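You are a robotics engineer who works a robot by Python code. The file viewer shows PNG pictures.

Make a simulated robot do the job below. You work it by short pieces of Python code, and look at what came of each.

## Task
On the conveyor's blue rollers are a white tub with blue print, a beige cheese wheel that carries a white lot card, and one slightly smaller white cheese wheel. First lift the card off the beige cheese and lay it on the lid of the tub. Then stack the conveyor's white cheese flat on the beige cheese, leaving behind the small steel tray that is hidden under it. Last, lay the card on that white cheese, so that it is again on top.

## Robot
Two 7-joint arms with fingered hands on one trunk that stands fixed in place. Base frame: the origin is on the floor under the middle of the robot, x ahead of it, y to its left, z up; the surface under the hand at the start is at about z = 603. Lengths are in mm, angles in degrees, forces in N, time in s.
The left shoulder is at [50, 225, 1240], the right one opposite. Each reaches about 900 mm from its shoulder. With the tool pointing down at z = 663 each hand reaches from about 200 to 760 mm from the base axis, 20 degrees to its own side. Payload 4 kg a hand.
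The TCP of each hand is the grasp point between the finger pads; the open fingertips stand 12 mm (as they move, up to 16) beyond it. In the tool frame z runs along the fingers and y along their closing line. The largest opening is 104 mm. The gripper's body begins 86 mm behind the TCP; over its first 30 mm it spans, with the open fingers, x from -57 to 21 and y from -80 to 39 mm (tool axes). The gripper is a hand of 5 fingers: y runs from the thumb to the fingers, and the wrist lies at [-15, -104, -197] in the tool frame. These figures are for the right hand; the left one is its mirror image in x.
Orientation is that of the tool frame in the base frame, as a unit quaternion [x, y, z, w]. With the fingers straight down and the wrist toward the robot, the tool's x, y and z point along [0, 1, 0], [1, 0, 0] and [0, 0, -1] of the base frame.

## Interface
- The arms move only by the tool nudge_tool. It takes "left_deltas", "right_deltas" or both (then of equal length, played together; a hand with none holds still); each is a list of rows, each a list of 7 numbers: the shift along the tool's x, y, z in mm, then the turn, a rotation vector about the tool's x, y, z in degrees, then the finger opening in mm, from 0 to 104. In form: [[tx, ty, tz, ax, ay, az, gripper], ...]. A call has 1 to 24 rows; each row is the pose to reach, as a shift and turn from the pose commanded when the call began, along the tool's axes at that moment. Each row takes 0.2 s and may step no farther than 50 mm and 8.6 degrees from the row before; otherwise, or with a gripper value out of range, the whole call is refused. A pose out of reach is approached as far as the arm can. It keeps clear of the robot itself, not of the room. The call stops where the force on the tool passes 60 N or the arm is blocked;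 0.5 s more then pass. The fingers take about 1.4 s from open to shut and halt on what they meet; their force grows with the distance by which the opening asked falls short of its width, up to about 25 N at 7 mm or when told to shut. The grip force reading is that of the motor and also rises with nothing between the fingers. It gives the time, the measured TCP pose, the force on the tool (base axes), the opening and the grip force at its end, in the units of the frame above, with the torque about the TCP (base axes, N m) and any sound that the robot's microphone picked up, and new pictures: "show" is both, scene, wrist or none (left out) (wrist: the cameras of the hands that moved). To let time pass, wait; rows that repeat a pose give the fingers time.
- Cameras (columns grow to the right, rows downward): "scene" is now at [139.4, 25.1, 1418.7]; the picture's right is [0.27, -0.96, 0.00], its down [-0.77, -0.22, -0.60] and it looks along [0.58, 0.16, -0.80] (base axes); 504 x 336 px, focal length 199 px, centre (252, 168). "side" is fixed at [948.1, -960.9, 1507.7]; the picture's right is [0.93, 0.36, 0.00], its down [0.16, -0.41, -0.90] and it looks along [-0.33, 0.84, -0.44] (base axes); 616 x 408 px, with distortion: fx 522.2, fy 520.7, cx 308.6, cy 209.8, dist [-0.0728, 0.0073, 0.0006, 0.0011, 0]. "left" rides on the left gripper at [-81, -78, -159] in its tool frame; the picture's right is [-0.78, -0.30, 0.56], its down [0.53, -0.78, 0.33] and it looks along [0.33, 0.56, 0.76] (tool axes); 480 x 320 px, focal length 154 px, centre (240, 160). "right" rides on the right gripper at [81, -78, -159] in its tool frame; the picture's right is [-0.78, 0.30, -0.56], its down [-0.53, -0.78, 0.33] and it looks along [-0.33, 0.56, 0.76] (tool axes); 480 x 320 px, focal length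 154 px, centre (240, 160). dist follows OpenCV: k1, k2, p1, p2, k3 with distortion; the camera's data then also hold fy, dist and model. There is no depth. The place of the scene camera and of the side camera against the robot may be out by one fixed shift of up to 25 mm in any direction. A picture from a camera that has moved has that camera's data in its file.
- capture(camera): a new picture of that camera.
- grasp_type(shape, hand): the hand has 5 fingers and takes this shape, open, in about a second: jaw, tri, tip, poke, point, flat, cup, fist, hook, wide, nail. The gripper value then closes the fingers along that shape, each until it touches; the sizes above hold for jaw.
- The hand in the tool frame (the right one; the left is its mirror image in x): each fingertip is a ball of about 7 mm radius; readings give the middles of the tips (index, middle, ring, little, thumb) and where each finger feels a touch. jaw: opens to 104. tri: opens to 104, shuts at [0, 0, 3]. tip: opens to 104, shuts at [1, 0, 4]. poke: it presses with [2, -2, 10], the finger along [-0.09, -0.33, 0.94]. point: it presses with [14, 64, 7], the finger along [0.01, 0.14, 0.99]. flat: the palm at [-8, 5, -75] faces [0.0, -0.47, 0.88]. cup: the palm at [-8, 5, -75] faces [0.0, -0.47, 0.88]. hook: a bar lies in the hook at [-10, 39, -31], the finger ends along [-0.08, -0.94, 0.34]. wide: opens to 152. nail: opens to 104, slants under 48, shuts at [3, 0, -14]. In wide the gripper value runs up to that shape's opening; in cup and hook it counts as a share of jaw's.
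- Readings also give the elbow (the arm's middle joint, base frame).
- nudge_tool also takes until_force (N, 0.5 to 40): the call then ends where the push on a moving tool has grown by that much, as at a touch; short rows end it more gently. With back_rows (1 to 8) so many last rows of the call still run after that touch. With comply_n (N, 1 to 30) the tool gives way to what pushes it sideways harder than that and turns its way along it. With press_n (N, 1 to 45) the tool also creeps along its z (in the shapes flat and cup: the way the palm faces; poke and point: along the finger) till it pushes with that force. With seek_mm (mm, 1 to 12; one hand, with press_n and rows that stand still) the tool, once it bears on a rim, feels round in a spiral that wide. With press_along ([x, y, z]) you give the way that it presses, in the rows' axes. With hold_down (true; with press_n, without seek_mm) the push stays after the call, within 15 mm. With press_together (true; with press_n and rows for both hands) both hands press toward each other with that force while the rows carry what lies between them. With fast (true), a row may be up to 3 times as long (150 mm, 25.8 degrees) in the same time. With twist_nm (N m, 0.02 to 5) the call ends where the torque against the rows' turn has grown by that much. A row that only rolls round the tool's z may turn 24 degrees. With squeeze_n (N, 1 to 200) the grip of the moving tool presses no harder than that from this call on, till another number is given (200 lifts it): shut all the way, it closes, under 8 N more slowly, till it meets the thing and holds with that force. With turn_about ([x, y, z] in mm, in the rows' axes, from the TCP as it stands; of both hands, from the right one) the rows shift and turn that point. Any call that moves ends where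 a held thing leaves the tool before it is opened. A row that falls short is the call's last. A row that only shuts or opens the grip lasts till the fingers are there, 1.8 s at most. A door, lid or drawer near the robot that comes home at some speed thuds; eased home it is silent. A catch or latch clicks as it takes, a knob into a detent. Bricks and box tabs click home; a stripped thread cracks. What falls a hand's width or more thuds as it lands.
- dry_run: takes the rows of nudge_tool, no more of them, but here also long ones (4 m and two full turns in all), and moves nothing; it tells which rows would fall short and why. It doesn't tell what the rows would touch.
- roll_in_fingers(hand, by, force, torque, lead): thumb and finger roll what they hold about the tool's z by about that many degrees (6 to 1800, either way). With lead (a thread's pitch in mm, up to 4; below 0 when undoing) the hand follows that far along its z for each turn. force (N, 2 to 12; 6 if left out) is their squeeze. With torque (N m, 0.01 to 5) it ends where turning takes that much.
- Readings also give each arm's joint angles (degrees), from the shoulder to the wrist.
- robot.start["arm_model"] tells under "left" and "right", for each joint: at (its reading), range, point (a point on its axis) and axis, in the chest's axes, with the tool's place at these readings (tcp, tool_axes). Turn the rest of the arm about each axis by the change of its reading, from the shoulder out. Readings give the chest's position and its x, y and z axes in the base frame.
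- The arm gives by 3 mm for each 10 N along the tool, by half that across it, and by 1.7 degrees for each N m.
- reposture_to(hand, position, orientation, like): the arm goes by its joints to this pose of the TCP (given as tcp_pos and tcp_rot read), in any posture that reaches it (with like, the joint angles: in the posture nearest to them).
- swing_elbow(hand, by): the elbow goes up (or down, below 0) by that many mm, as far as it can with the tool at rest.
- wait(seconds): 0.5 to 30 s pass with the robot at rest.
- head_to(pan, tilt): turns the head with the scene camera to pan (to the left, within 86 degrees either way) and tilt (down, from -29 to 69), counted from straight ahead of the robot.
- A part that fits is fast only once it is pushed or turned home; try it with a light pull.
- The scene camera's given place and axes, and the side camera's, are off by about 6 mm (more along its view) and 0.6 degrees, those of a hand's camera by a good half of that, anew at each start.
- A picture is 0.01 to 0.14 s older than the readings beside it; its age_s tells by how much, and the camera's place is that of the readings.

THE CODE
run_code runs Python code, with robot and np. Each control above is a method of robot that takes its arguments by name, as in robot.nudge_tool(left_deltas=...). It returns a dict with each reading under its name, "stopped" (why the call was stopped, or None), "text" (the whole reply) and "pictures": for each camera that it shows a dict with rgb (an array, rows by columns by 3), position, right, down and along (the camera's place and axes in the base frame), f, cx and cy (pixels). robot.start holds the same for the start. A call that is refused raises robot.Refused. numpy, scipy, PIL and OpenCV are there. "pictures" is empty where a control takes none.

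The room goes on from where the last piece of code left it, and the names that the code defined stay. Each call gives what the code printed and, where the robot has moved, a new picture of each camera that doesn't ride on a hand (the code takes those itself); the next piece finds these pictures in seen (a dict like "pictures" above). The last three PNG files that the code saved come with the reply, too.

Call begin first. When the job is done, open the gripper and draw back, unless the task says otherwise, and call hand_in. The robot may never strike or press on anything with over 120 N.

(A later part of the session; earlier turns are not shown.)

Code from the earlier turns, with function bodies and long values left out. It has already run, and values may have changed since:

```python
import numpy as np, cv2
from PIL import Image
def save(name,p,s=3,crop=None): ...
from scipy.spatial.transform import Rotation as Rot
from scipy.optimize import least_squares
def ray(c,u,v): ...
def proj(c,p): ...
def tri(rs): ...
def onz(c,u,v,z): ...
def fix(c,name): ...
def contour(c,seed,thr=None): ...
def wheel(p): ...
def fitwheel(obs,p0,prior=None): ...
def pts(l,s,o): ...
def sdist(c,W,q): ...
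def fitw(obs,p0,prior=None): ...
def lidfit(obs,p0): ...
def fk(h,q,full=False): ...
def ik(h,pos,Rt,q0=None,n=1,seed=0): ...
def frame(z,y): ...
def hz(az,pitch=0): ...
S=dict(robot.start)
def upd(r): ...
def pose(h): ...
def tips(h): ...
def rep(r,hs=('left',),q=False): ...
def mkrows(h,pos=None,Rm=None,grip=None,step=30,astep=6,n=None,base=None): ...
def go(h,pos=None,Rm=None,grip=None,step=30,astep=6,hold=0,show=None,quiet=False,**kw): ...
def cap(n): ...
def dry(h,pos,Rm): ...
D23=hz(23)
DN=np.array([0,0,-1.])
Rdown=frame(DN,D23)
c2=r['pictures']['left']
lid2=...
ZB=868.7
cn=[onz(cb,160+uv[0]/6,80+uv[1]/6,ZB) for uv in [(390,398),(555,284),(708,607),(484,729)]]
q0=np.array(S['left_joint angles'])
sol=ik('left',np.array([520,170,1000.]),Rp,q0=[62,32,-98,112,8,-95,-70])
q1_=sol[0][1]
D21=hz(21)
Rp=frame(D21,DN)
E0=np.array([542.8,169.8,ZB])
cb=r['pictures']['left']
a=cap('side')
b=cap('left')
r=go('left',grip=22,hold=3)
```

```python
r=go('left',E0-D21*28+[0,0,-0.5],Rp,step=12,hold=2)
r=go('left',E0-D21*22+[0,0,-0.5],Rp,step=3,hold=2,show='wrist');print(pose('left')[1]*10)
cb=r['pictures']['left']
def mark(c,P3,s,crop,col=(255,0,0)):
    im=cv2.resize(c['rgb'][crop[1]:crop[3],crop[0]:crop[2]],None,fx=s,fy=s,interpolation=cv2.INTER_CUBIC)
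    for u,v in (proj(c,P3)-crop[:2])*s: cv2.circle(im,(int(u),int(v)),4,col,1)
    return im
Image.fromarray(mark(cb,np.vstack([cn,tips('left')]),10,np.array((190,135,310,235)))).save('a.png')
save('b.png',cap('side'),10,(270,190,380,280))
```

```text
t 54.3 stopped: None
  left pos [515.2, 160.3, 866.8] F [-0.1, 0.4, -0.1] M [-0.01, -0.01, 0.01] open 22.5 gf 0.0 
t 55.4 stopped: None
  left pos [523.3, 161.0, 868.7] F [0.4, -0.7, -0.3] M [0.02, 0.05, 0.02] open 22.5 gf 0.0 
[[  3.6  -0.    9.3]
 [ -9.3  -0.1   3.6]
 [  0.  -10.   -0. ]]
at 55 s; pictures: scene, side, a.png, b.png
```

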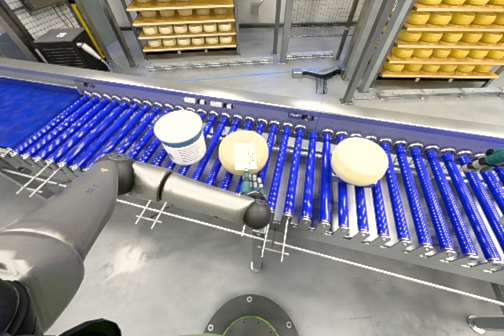

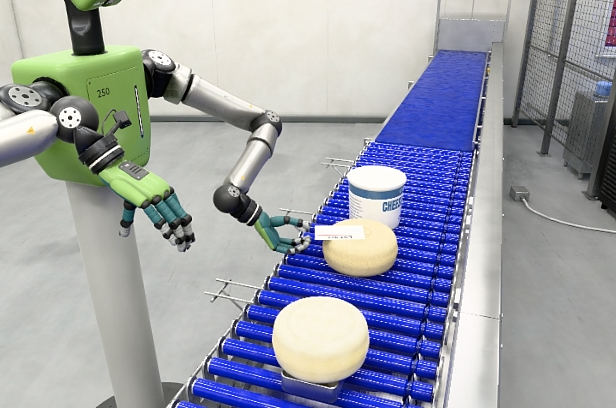

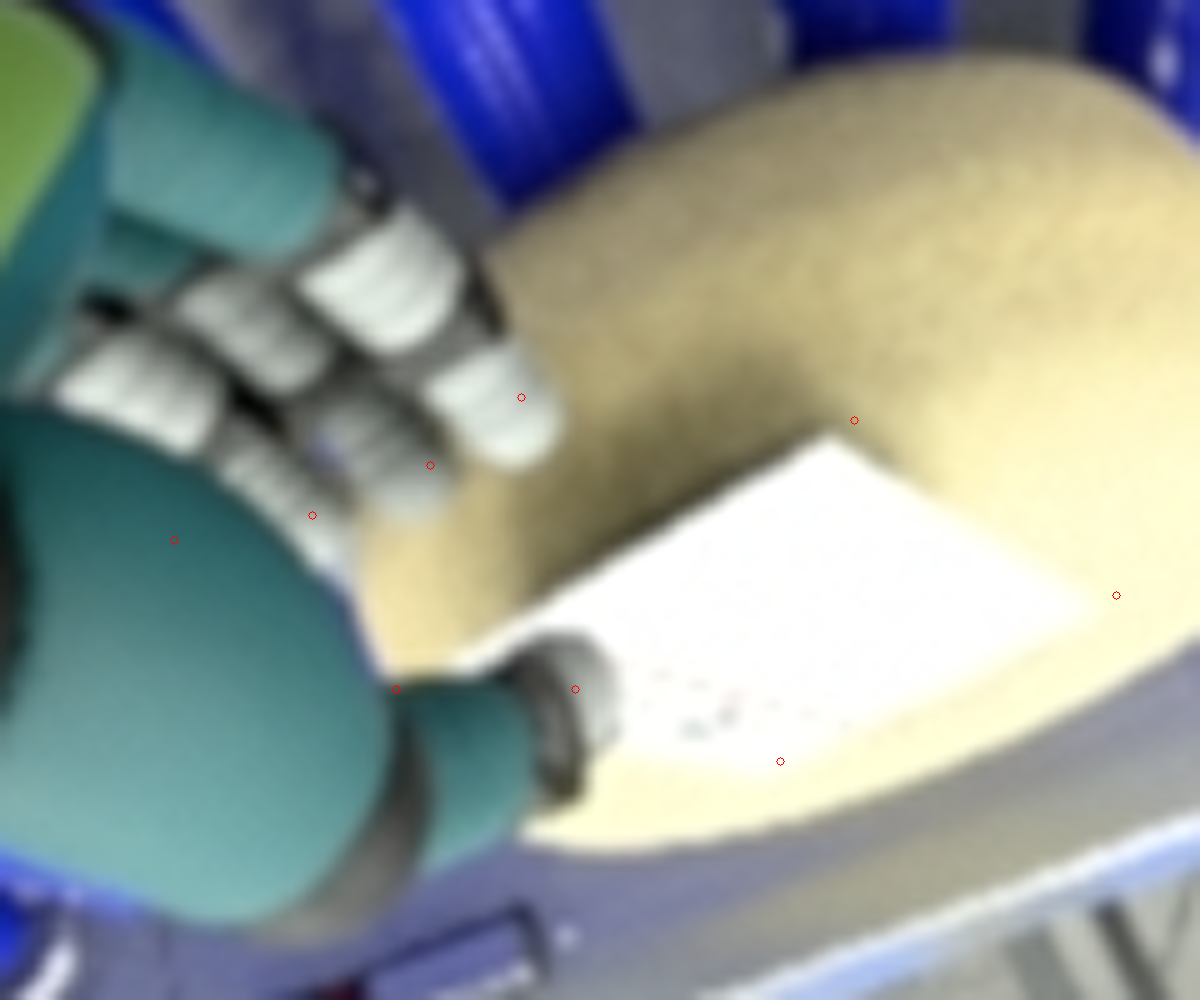

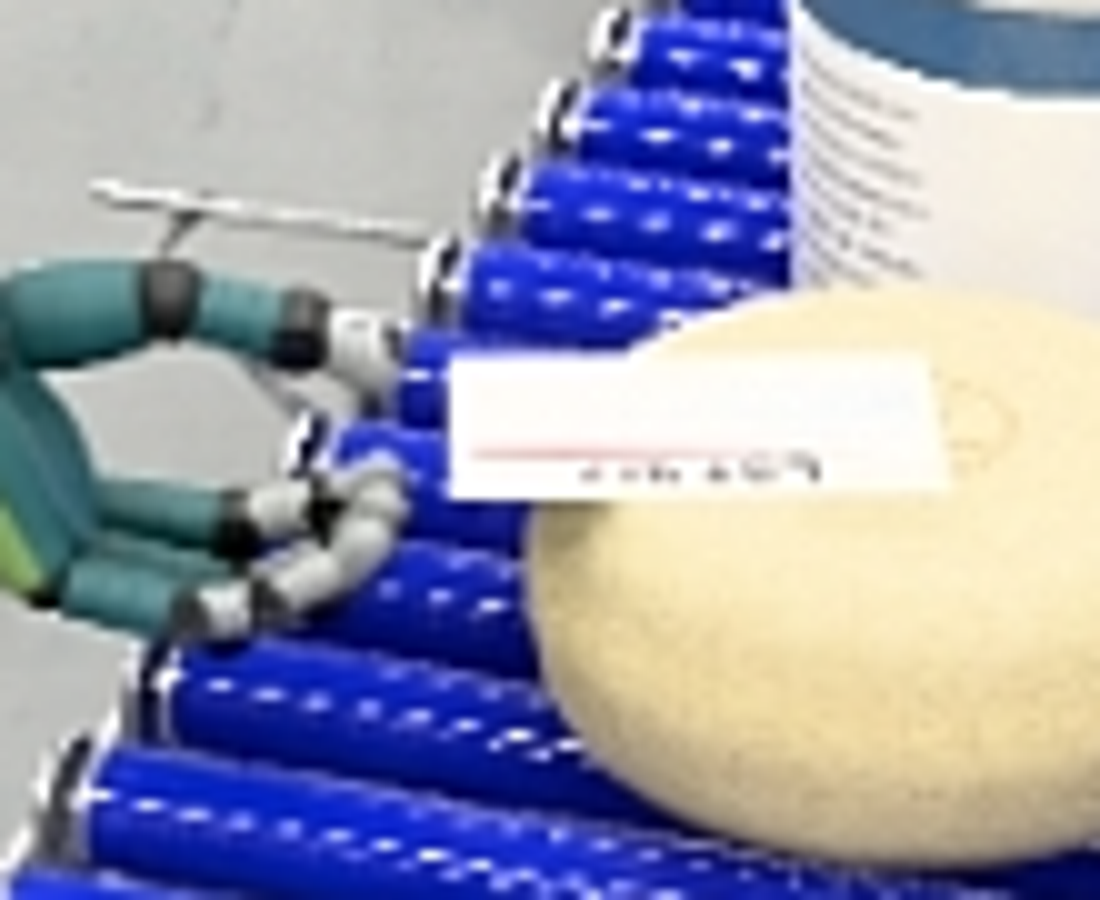

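```python
r=go('left',E0+D21*8+[0,0,-0.5],Rp,step=2.5,until_force=3,show='wrist')
cb=r['pictures']['left']
save('a.png',cb,10,(190,135,310,235));save('b.png',cap('side'),10,(270,190,380,280))
```

```text
t 58.2 stopped: None
  left pos [549.8, 173.2, 868.9] F [-0.7, 0.7, 0.4] M [-0.01, -0.02, 0.0] open 22.5 gf 0.0
at 58 s; pictures: scene, side, a.png, b.png
```

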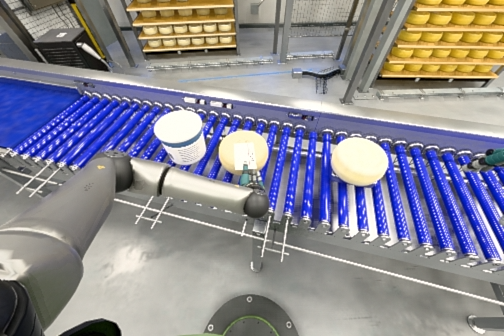

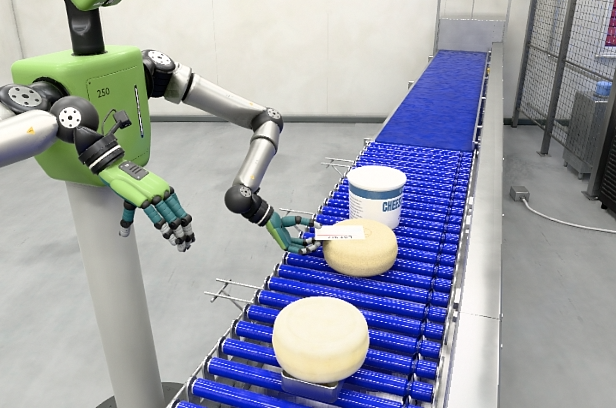

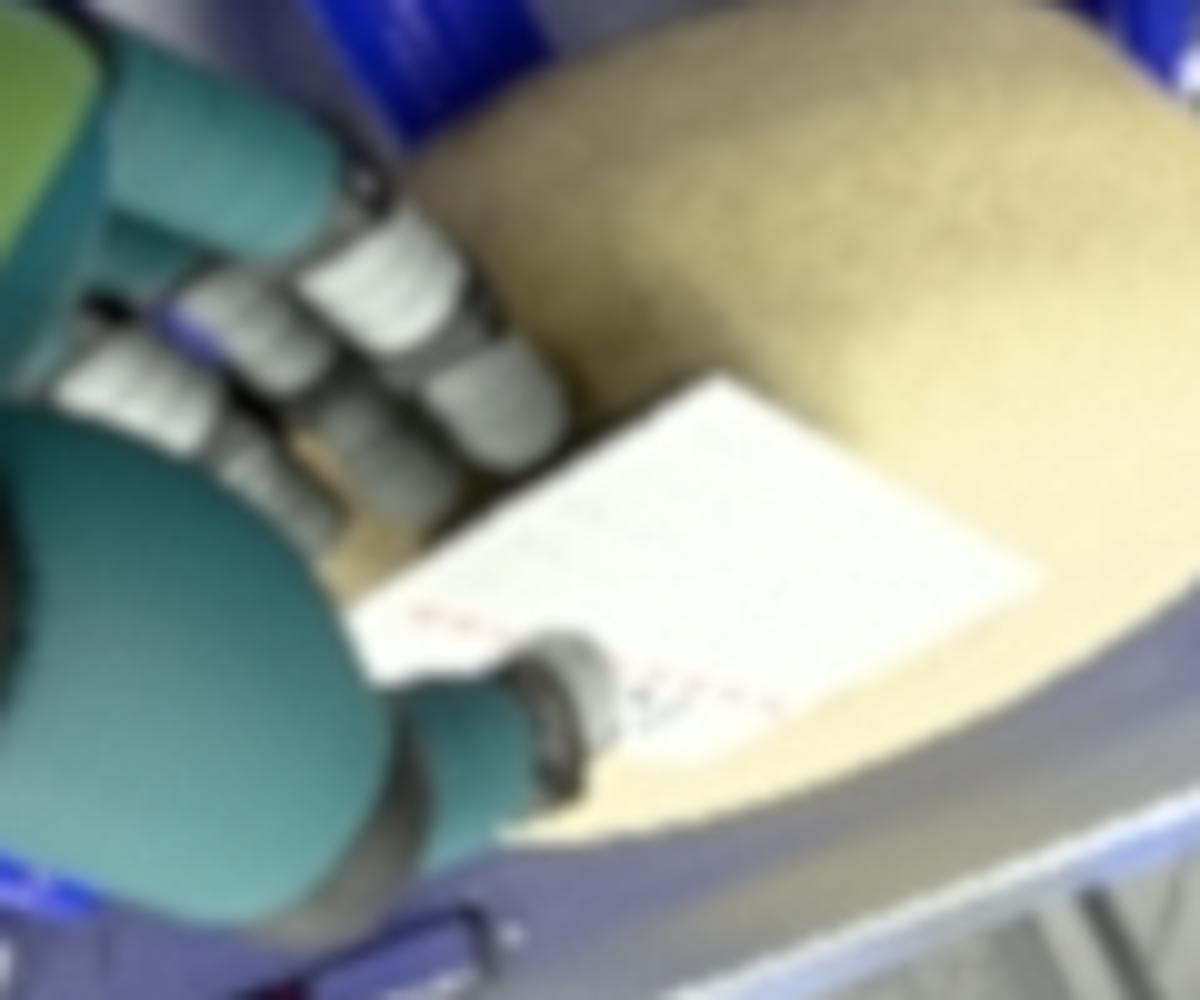

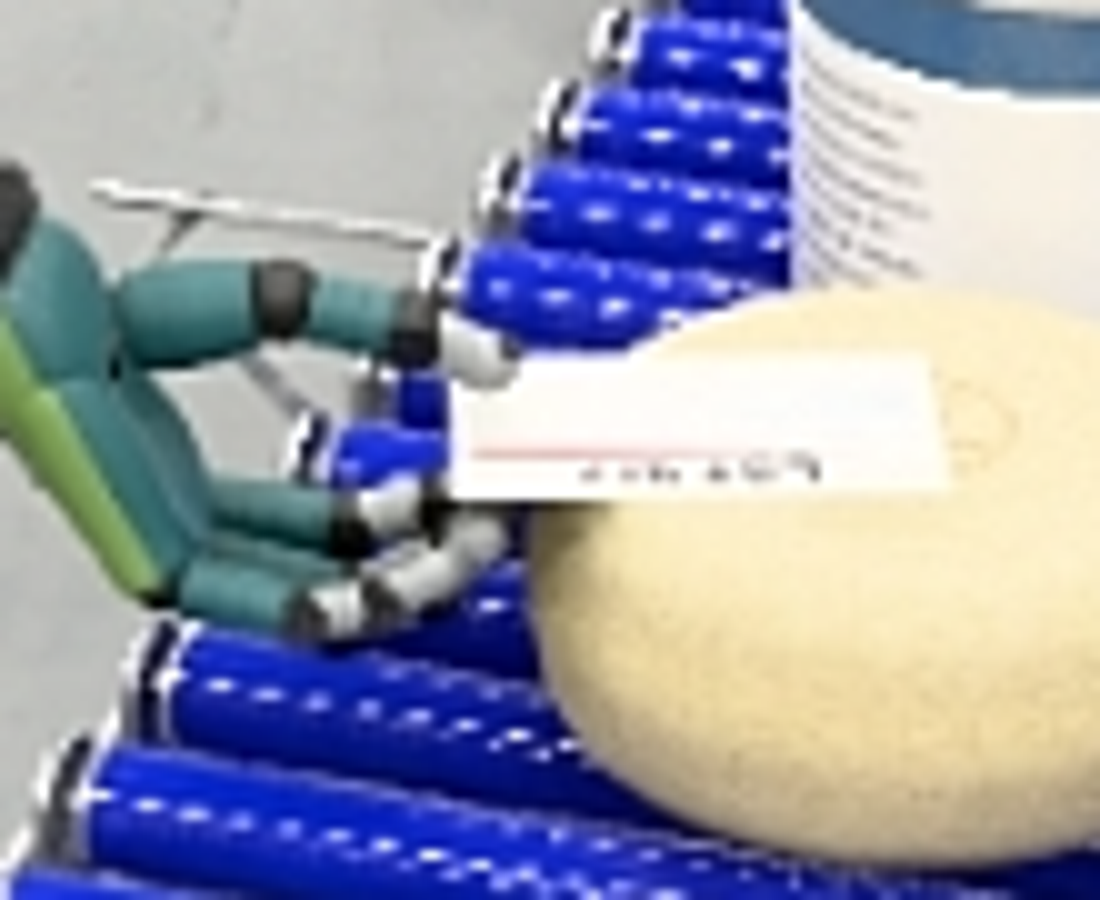

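```python
r=go('left',E0+D21*11+[0,0,0.5],Rp,step=1,until_force=3)
r=go('left',grip=8,hold=2,squeeze_n=6)
r=go('left',grip=0,hold=4,squeeze_n=6,show='wrist');print(S['left_fingertips'])
cb=r['pictures']['left']
save('a.png',cb,10,(190,135,310,235));save('b.png',cap('side'),10,(270,190,380,280))
```

```text
t 59.2 stopped: None
  left pos [552.3, 173.5, 869.5] F [0.1, -1.1, 0.3] M [-0.01, -0.02, 0.01] open 22.5 gf 0.0 
t 60.8 stopped: None
  left pos [552.3, 173.4, 869.5] F [0.1, -0.1, 0.2] M [0.0, 0.01, 0.01] open 8.3 gf 0.1 
t 62.2 stopped: None
  left pos [552.3, 173.5, 869.6] F [-0.2, 0.0, -0.1] M [0.03, -0.01, 0.02] open 0.1 gf 5.7 
   left_touch [[-7.1, 2.7, 2.7], [9.8, -0.8, 2.6], [26.8, -4.2, 0.5], None, [0.4, 0.1, 4.1]]
[[-6.3, 6.6, 4.2], [10.8, 3.9, 4.3], [27.1, 1.3, 1.1], [42.8, 2.5, -11.8], [0.0, -6.1, 2.9]]
at 62 s; pictures: scene, side, a.png, b.png
```

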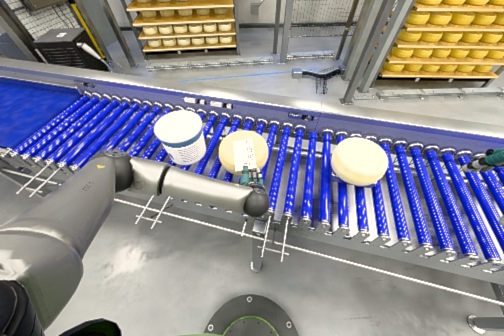

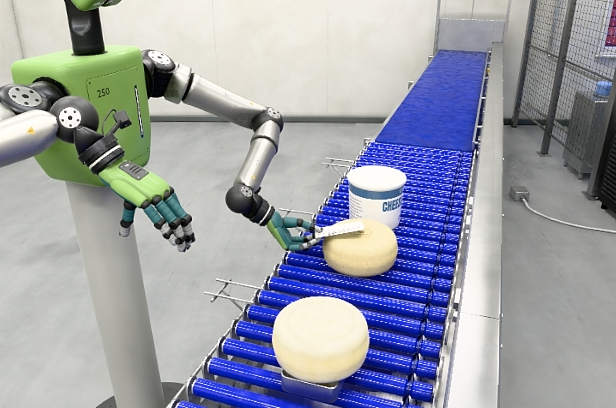

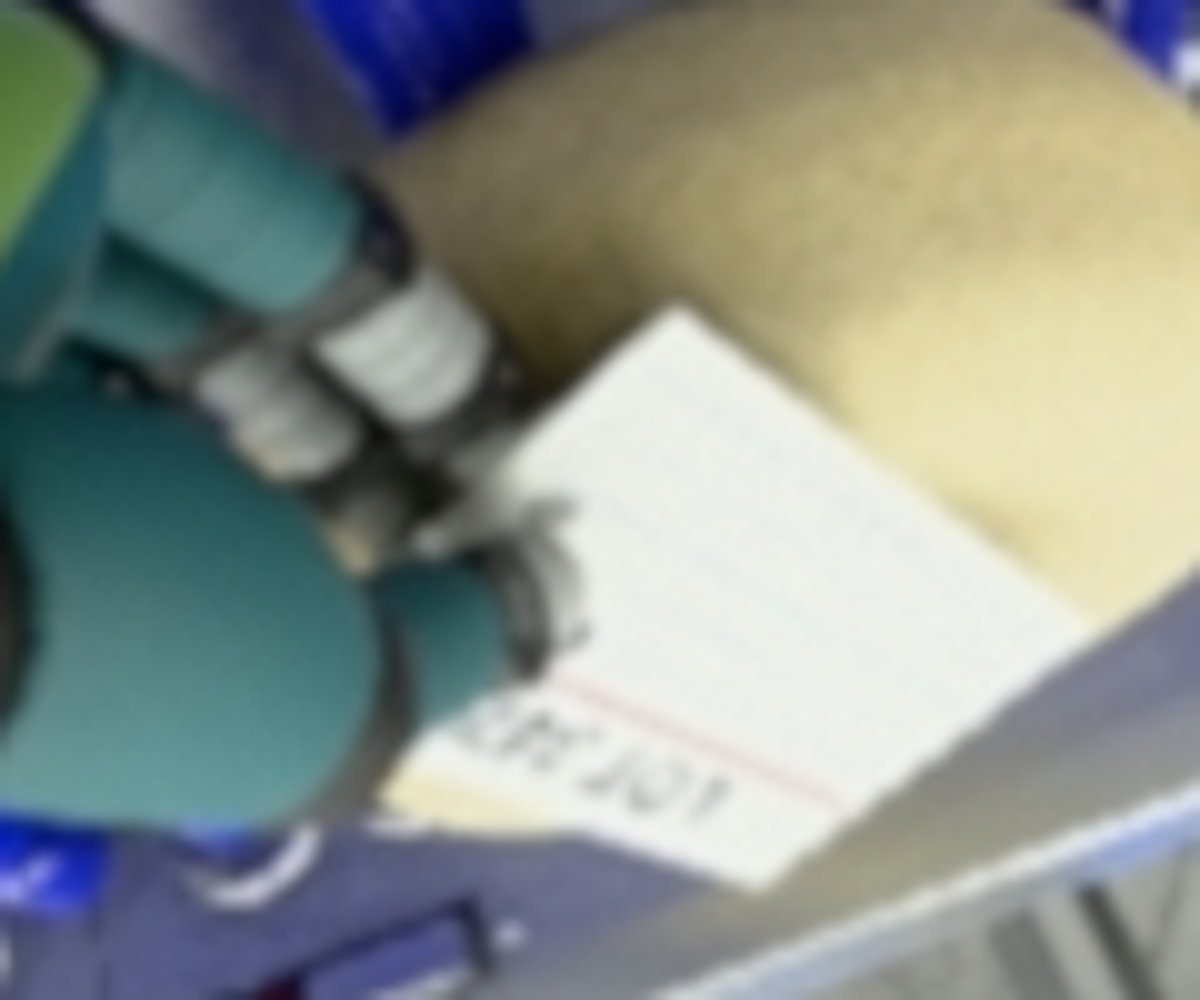

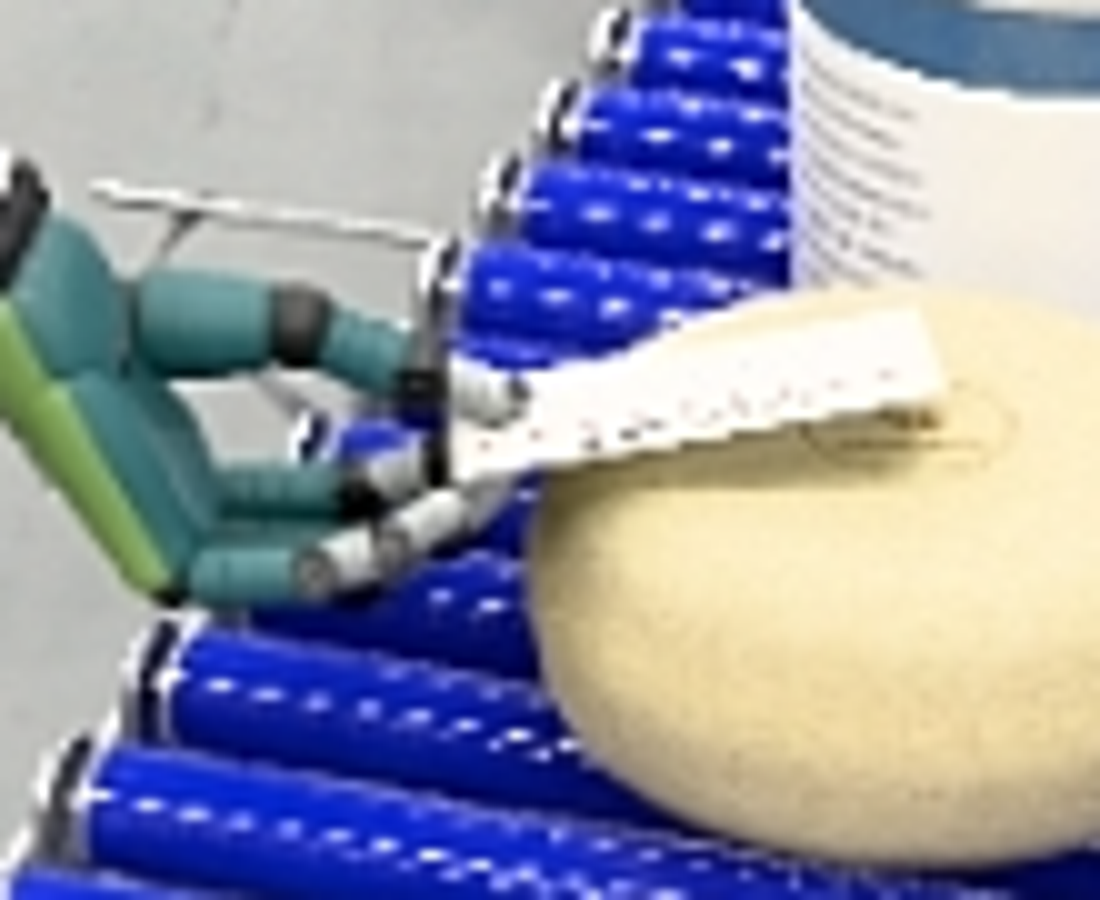

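```python
p,_=pose('left')
r=go('left',p+[0,0,20],Rp,step=4)
r=go('left',p+[0,0,110],Rp,step=10,hold=2,show='wrist');print(S['left_fingertips'])
cb=r['pictures']['left'];sdd=cap('side');scc=cap('scene')
save('a.png',cb,10,(190,135,310,235));save('b.png',sdd,10,(270,150,380,240));save('c.png',scc,10,(200,100,300,190))
```

```text
t 63.8 stopped: None
  left pos [554.6, 172.3, 890.0] F [-1.2, -0.1, 0.0] M [-0.01, 0.02, -0.01] open 0.1 gf 5.7 
   left_touch [[-7.6, 2.5, 3.3], [9.5, -1.5, 3.5], [26.6, -4.2, -0.4], None, [0.8, 0.1, 3.1]]
t 66.0 stopped: None
  left pos [552.1, 174.4, 978.8] F [-0.4, -0.2, -0.2] M [0.0, 0.0, -0.02] open 0.1 gf 6.0 
   left_touch [[-7.2, 1.7, 3.1], [10.2, -0.8, 3.0], [26.0, -3.6, -0.7], None, [0.5, -0.3, 3.3]]
[[-6.3, 6.6, 4.2], [10.8, 3.9, 4.3], [27.4, 1.0, 1.8], [42.8, 2.5, -11.8], [0.0, -6.1, 2.9]]
at 66 s; pictures: scene, side, a.png, b.png, c.png
```

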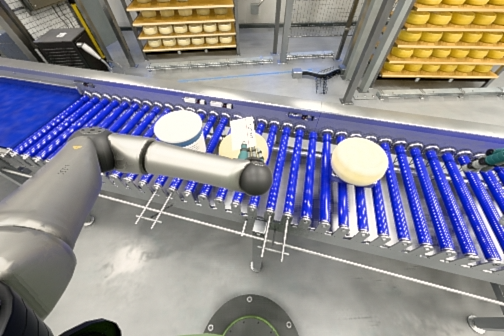

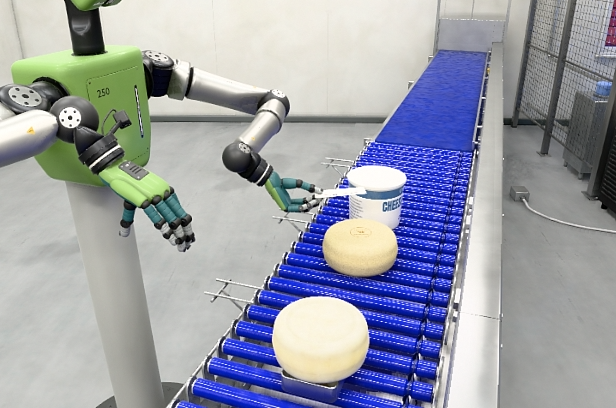

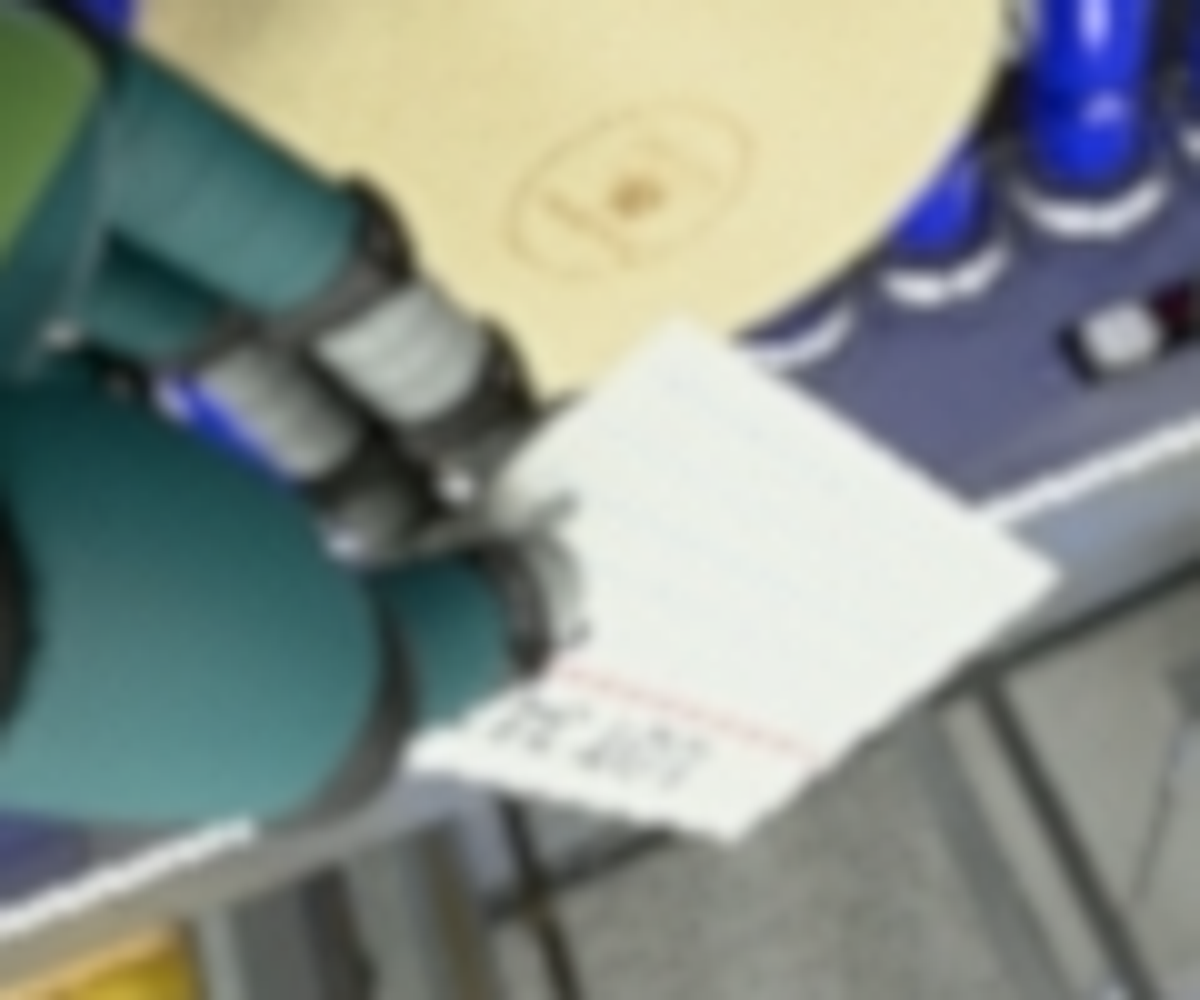

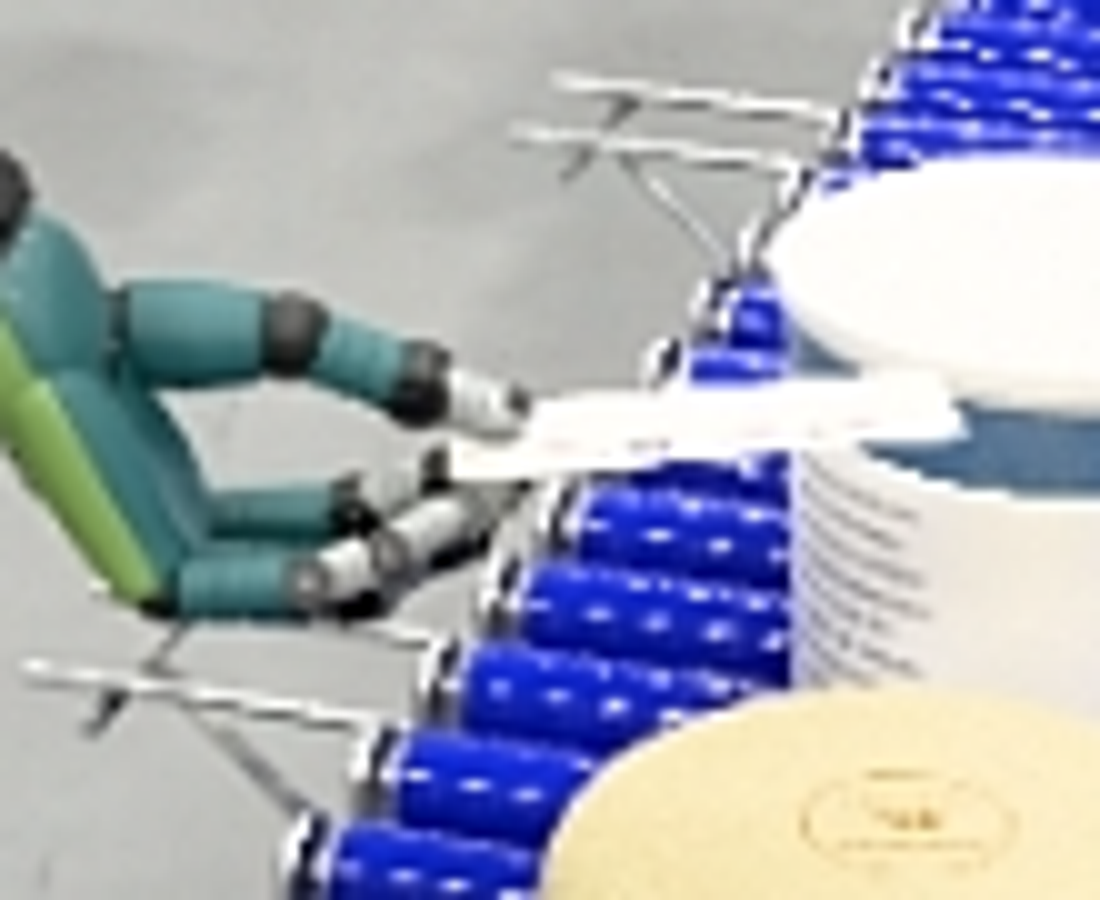

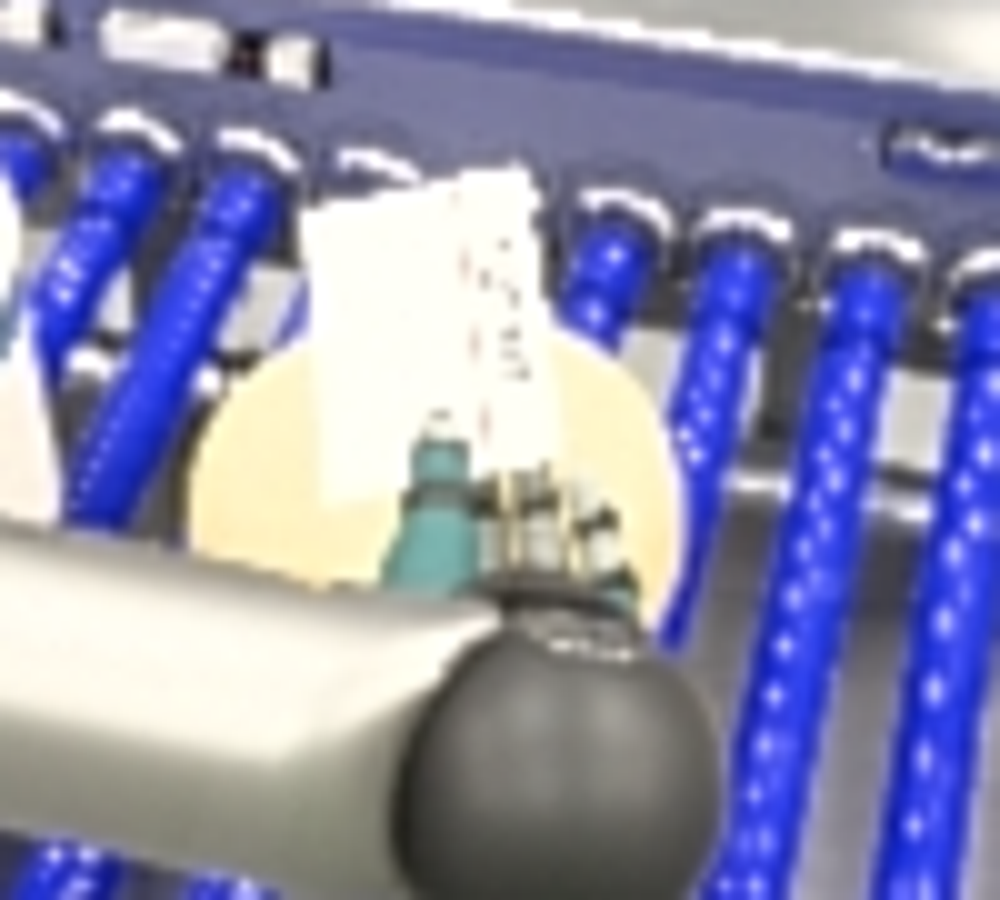

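```python
CW,CLn=38.1,63.5
CB=np.array([[-CW,0,CLn],[CW,0,CLn],[CW,0,-CLn],[-CW,0,-CLn]])  # FL, FR, NR, NL (x right, y down, z forward)
def cardfit(c,uv,touch,h='left'):
    p,Rm=pose(h)
    def res(x):
        Rc=Rot.from_rotvec(x[3:]).as_matrix();W=p+(CB@Rc.T+x[:3])@Rm.T;pp=proj(c,W);r=[]
        for i,u in enumerate(uv):
            if u is not None: r+=list(pp[i]-u-[.9,-.6])
        for t in touch:
            if t is not None: r.append((np.array(t)-x[:3])@Rc[:,1])
        return r
    s=least_squares(res,[0,0,52,0,0,0]);return s.x[:3],Rot.from_rotvec(s.x[3:]).as_matrix(),np.degrees(s.x[3:]),np.abs(s.fun).max()
o=np.array([190,135])
tc,Rc,w,e=cardfit(cb,[o+np.array([1063,573])/10,o+np.array([733,843])/10,None,o+np.array([680,312])/10],r['left_touch']);print(tc,w,e)
TUB=np.array([632.,466.,926.])
Rl=Rp@Rc.T
tgt=TUB-D21*55-Rl@tc;print(tgt,Rl*10)
r=go('left',[tgt[0],320,985],Rl,step=15,astep=2)
r=go('left',tgt+[0,0,35],Rl,step=15,hold=1,show='wrist');print(S['left_joint angles'])
cb=r['pictures']['left'];sdd=cap('side')
save('a.png',cb,6,(170,90,370,250));save('b.png',sdd,10,(305,135,415,225))
```

```text
[ 0.9 -4.7 53.4] [  5.6  -1.2 -10.6] 0.6801685939924601
[529.8 429.3 926.8] [[ 3.2 -1.5  9.3]
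 [-9.3  1.4  3.5]
 [-1.8 -9.8 -1. ]]
t 68.5 stopped: None
  left pos [530.1, 321.4, 984.7] F [-0.9, 0.3, -0.6] M [-0.03, -0.02, 0.01] open 0.1 gf 6.7 
   left_touch [[-7.1, 1.9, 2.7], [9.7, -0.7, 2.8], [26.4, -4.3, -0.4], None, [0.9, 0.8, 3.1]]
t 70.5 stopped: None
  left pos [528.3, 428.4, 961.8] F [-0.1, 0.3, -0.3] M [0.01, 0.0, -0.03] open 0.1 gf 5.8 
   left_touch [[-7.0, 2.3, 3.1], [9.7, -1.1, 3.4], [25.5, -4.2, -0.2], None, [1.0, 0.2, 3.0]]
[67.5, 74.7, -94.8, 121.2, 19.0, -69.2, -96.5]
at 71 s; pictures: scene, side, a.png, b.png
```

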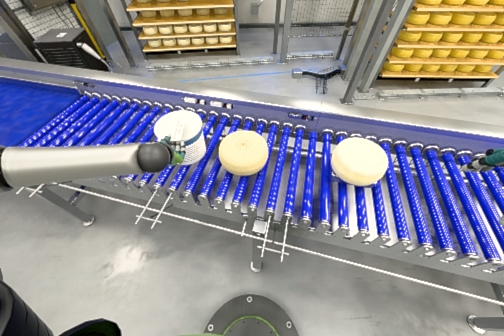

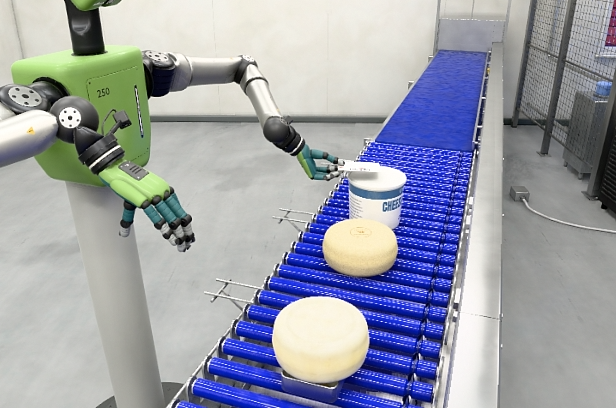

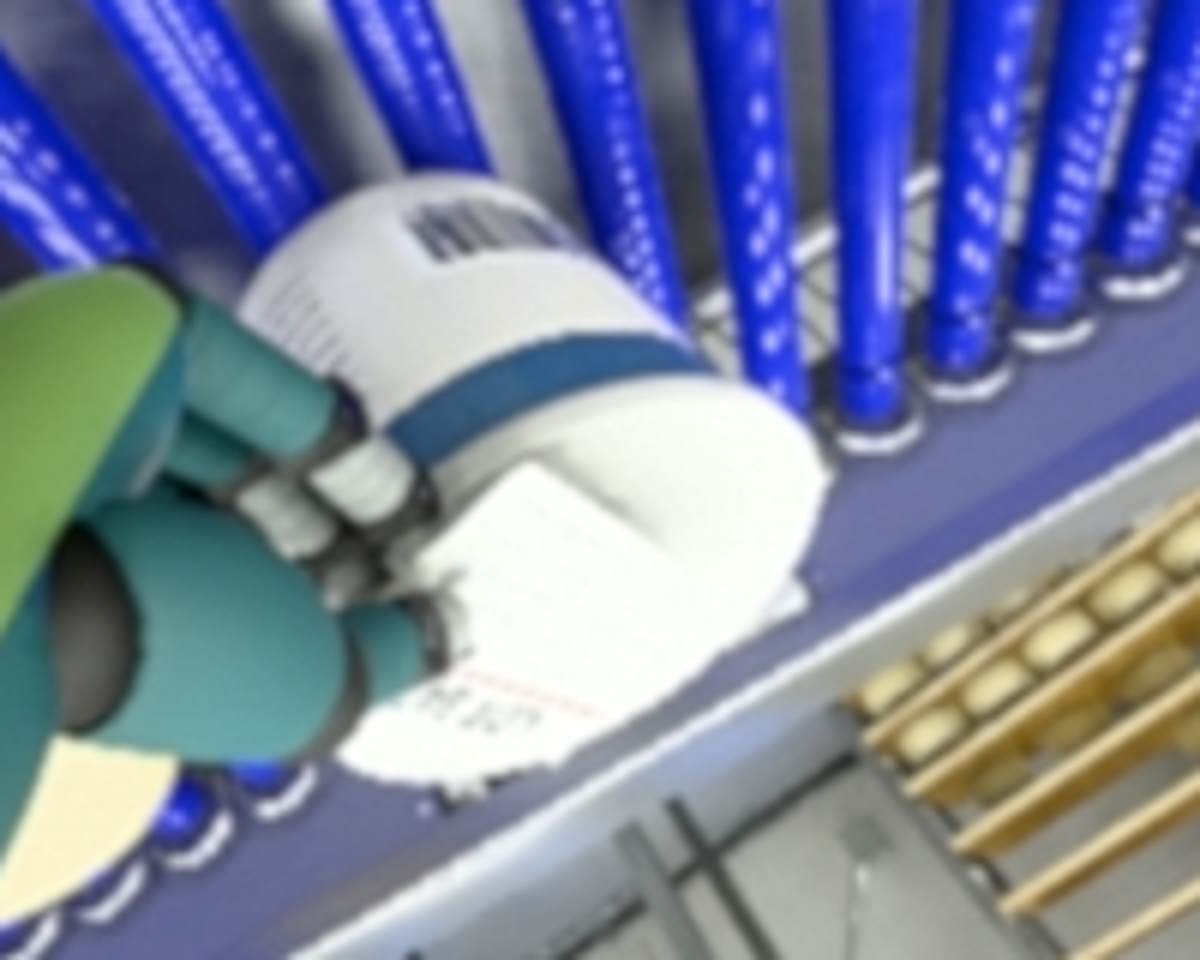

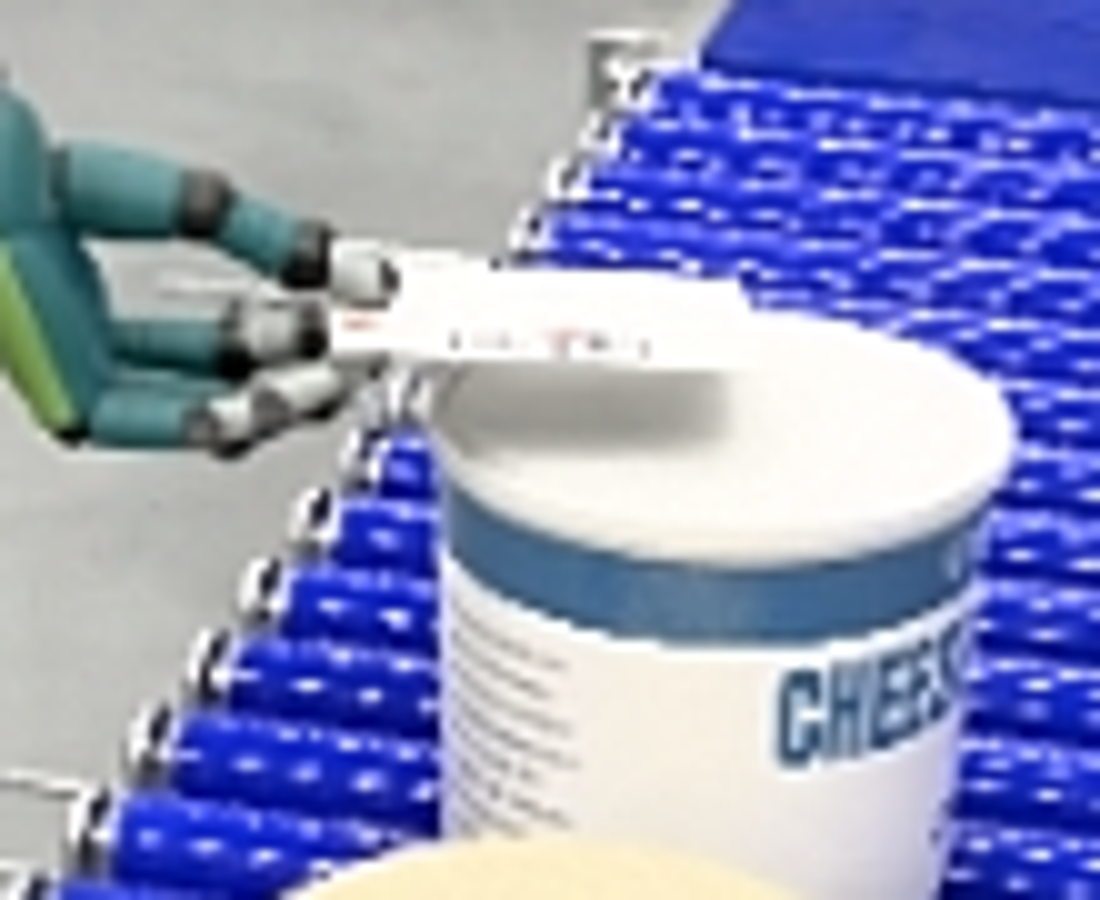

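```python
lidobs=[(c2,lid2-[.9,-.6]),(cb,pts([(440,466),(520,416),(620,383),(700,376),(780,402),(826,470),(800,560)],6,(170,90))-[.9,-.6])]
lf=lidfit(lidobs,[632,466,926,90]);print(lf)
r=go('left',tgt+[0,0,8]+D21*2,Rl,step=3,until_force=2.5,show='wrist')
cb=r['pictures']['left'];sdd=cap('side')
save('a.png',cb,6,(170,90,370,250));save('b.png',sdd,10,(305,135,415,225))
```

```text
(array([630.8, 465.2, 930.7,  87.6]), np.float64(1.2476144795293147))
t 72.8 stopped: None
  left pos [531.4, 429.4, 934.2] F [-0.1, 0.7, 0.2] M [0.03, 0.0, 0.01] open 0.1 gf 5.2 
   left_touch [[-7.0, 2.5, 3.7], [10.0, -1.2, 3.5], [25.6, -3.3, 0.3], None, [0.7, -0.3, 2.6]]
at 73 s; pictures: scene, side, a.png, b.png
```

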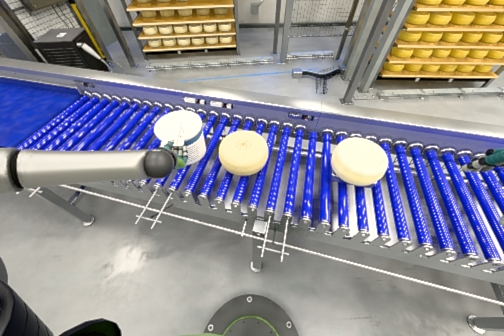

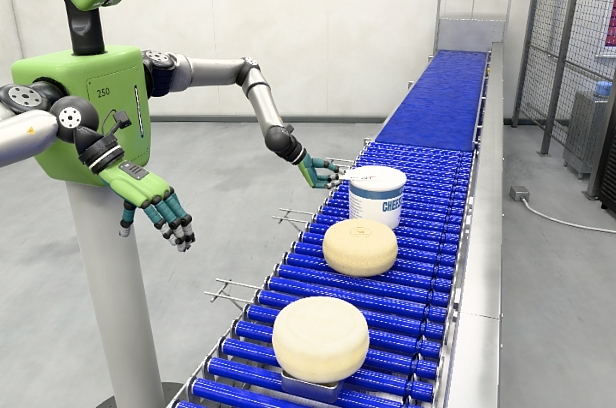

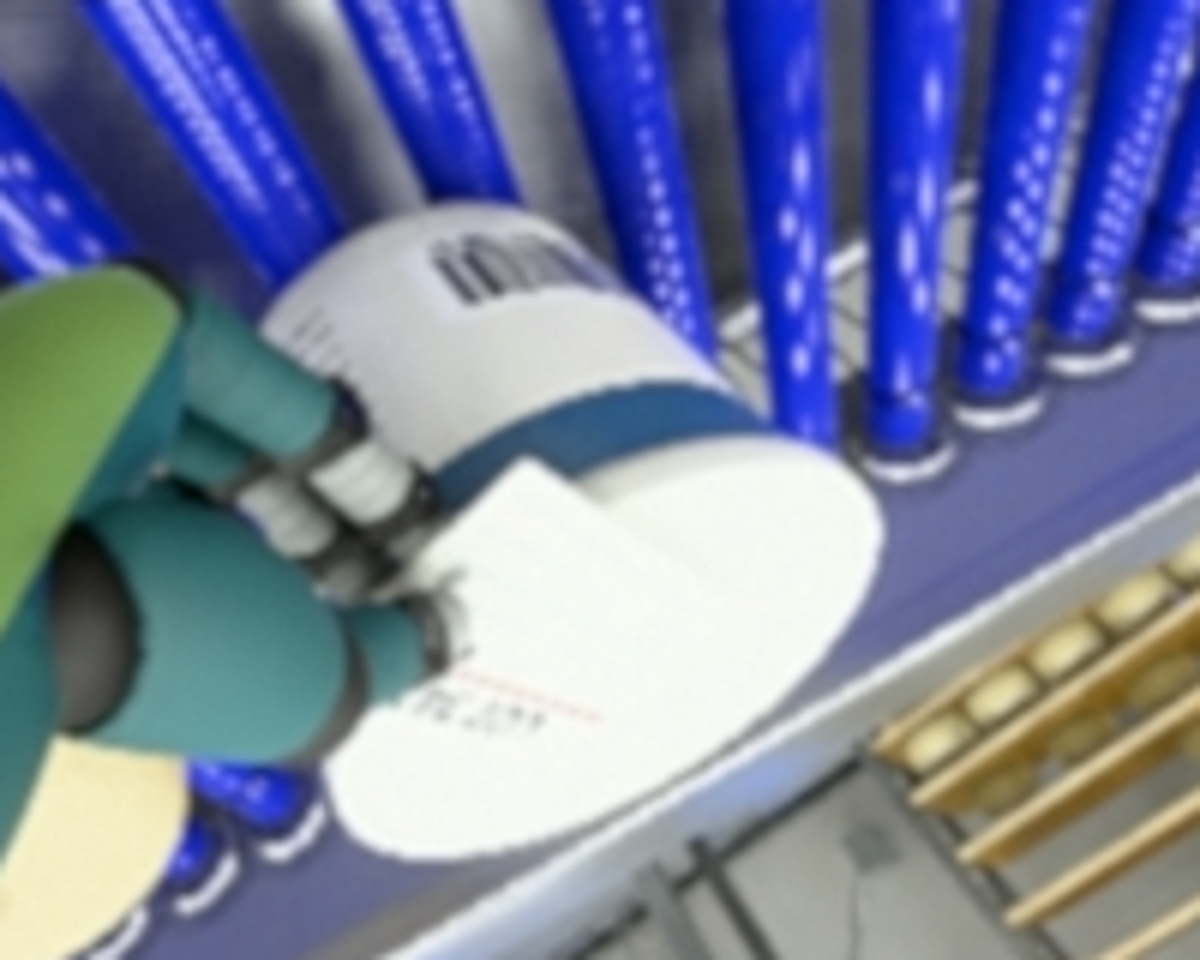

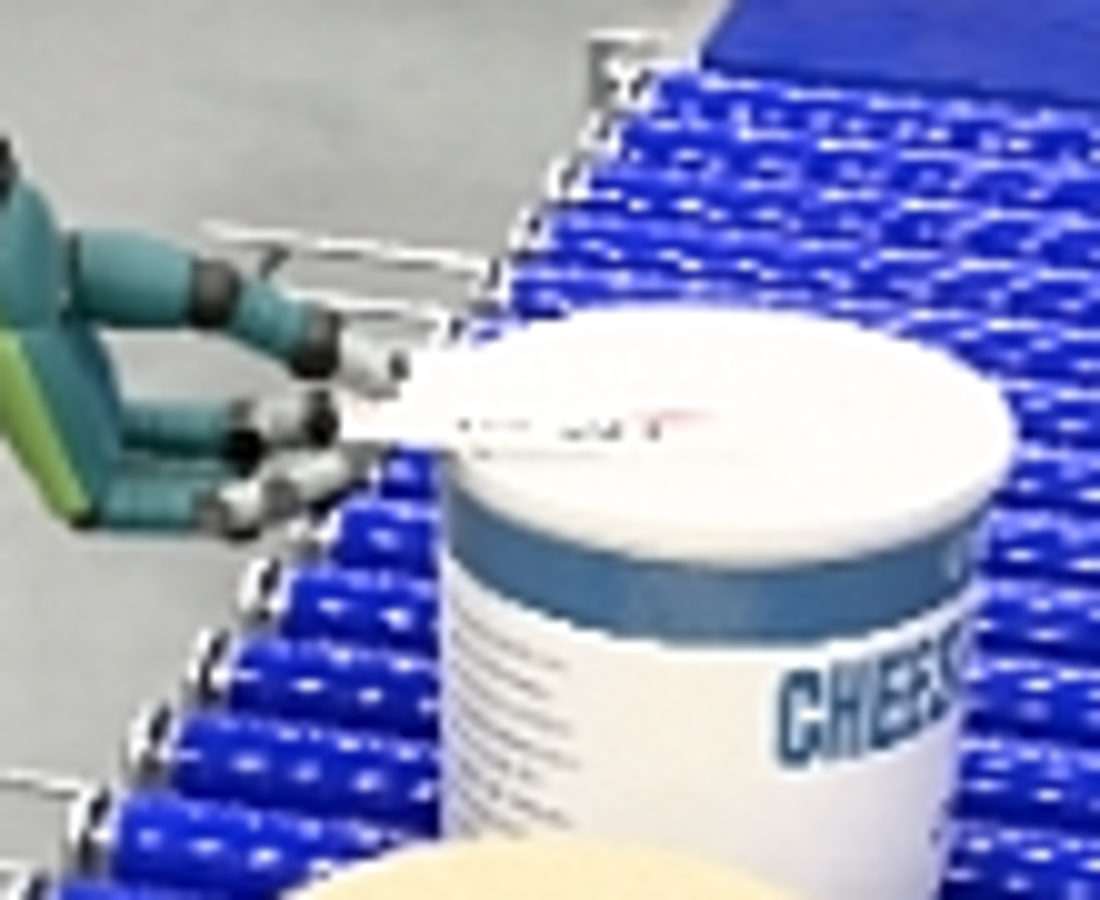

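```python
p,_=pose('left');PT=p+[0,0,-1.5]
r=go('left',PT,Rl,step=.5,until_force=2.5)
PT=pose('left')[0]
r=go('left',grip=8,hold=3)
r=go('left',grip=26,hold=3,show='wrist')
ca=r['pictures']['left'];sa=cap('side')
r=go('left',PT-D21*40,Rl,step=4,show='wrist')
cb=r['pictures']['left'];sdd=cap('side')
save('a.png',np.hstack([ca['rgb'][110:250,200:350],cb['rgb'][110:250,200:350]]),6);save('b.png',np.hstack([sa['rgb'][145:225,315:415],sdd['rgb'][145:225,315:415]]),9)
```

```text
t 73.7 stopped: None
  left pos [532.4, 429.9, 932.7] F [0.6, -0.8, -1.1] M [0.0, -0.04, -0.01] open 0.1 gf 5.9 
   left_touch [[-7.3, 2.9, 3.0], [9.5, -1.3, 3.0], [25.5, -4.5, -0.1], None, [1.2, 0.9, 4.8]]
t 75.5 stopped: None
  left pos [532.4, 429.8, 932.8] F [0.1, 0.2, -0.7] M [0.05, -0.02, 0.01] open 6.8 gf 0.0 
t 76.9 stopped: None
  left pos [532.4, 429.8, 932.8] F [-0.8, -0.4, 0.6] M [0.03, -0.02, 0.0] open 23.1 gf 0.0 
t 79.2 stopped: None
  left pos [494.1, 414.9, 932.8] F [-0.1, -0.3, 0.2] M [-0.02, 0.0, 0.02] open 23.1 gf 0.1
at 79 s; pictures: scene, side, a.png, b.png
```

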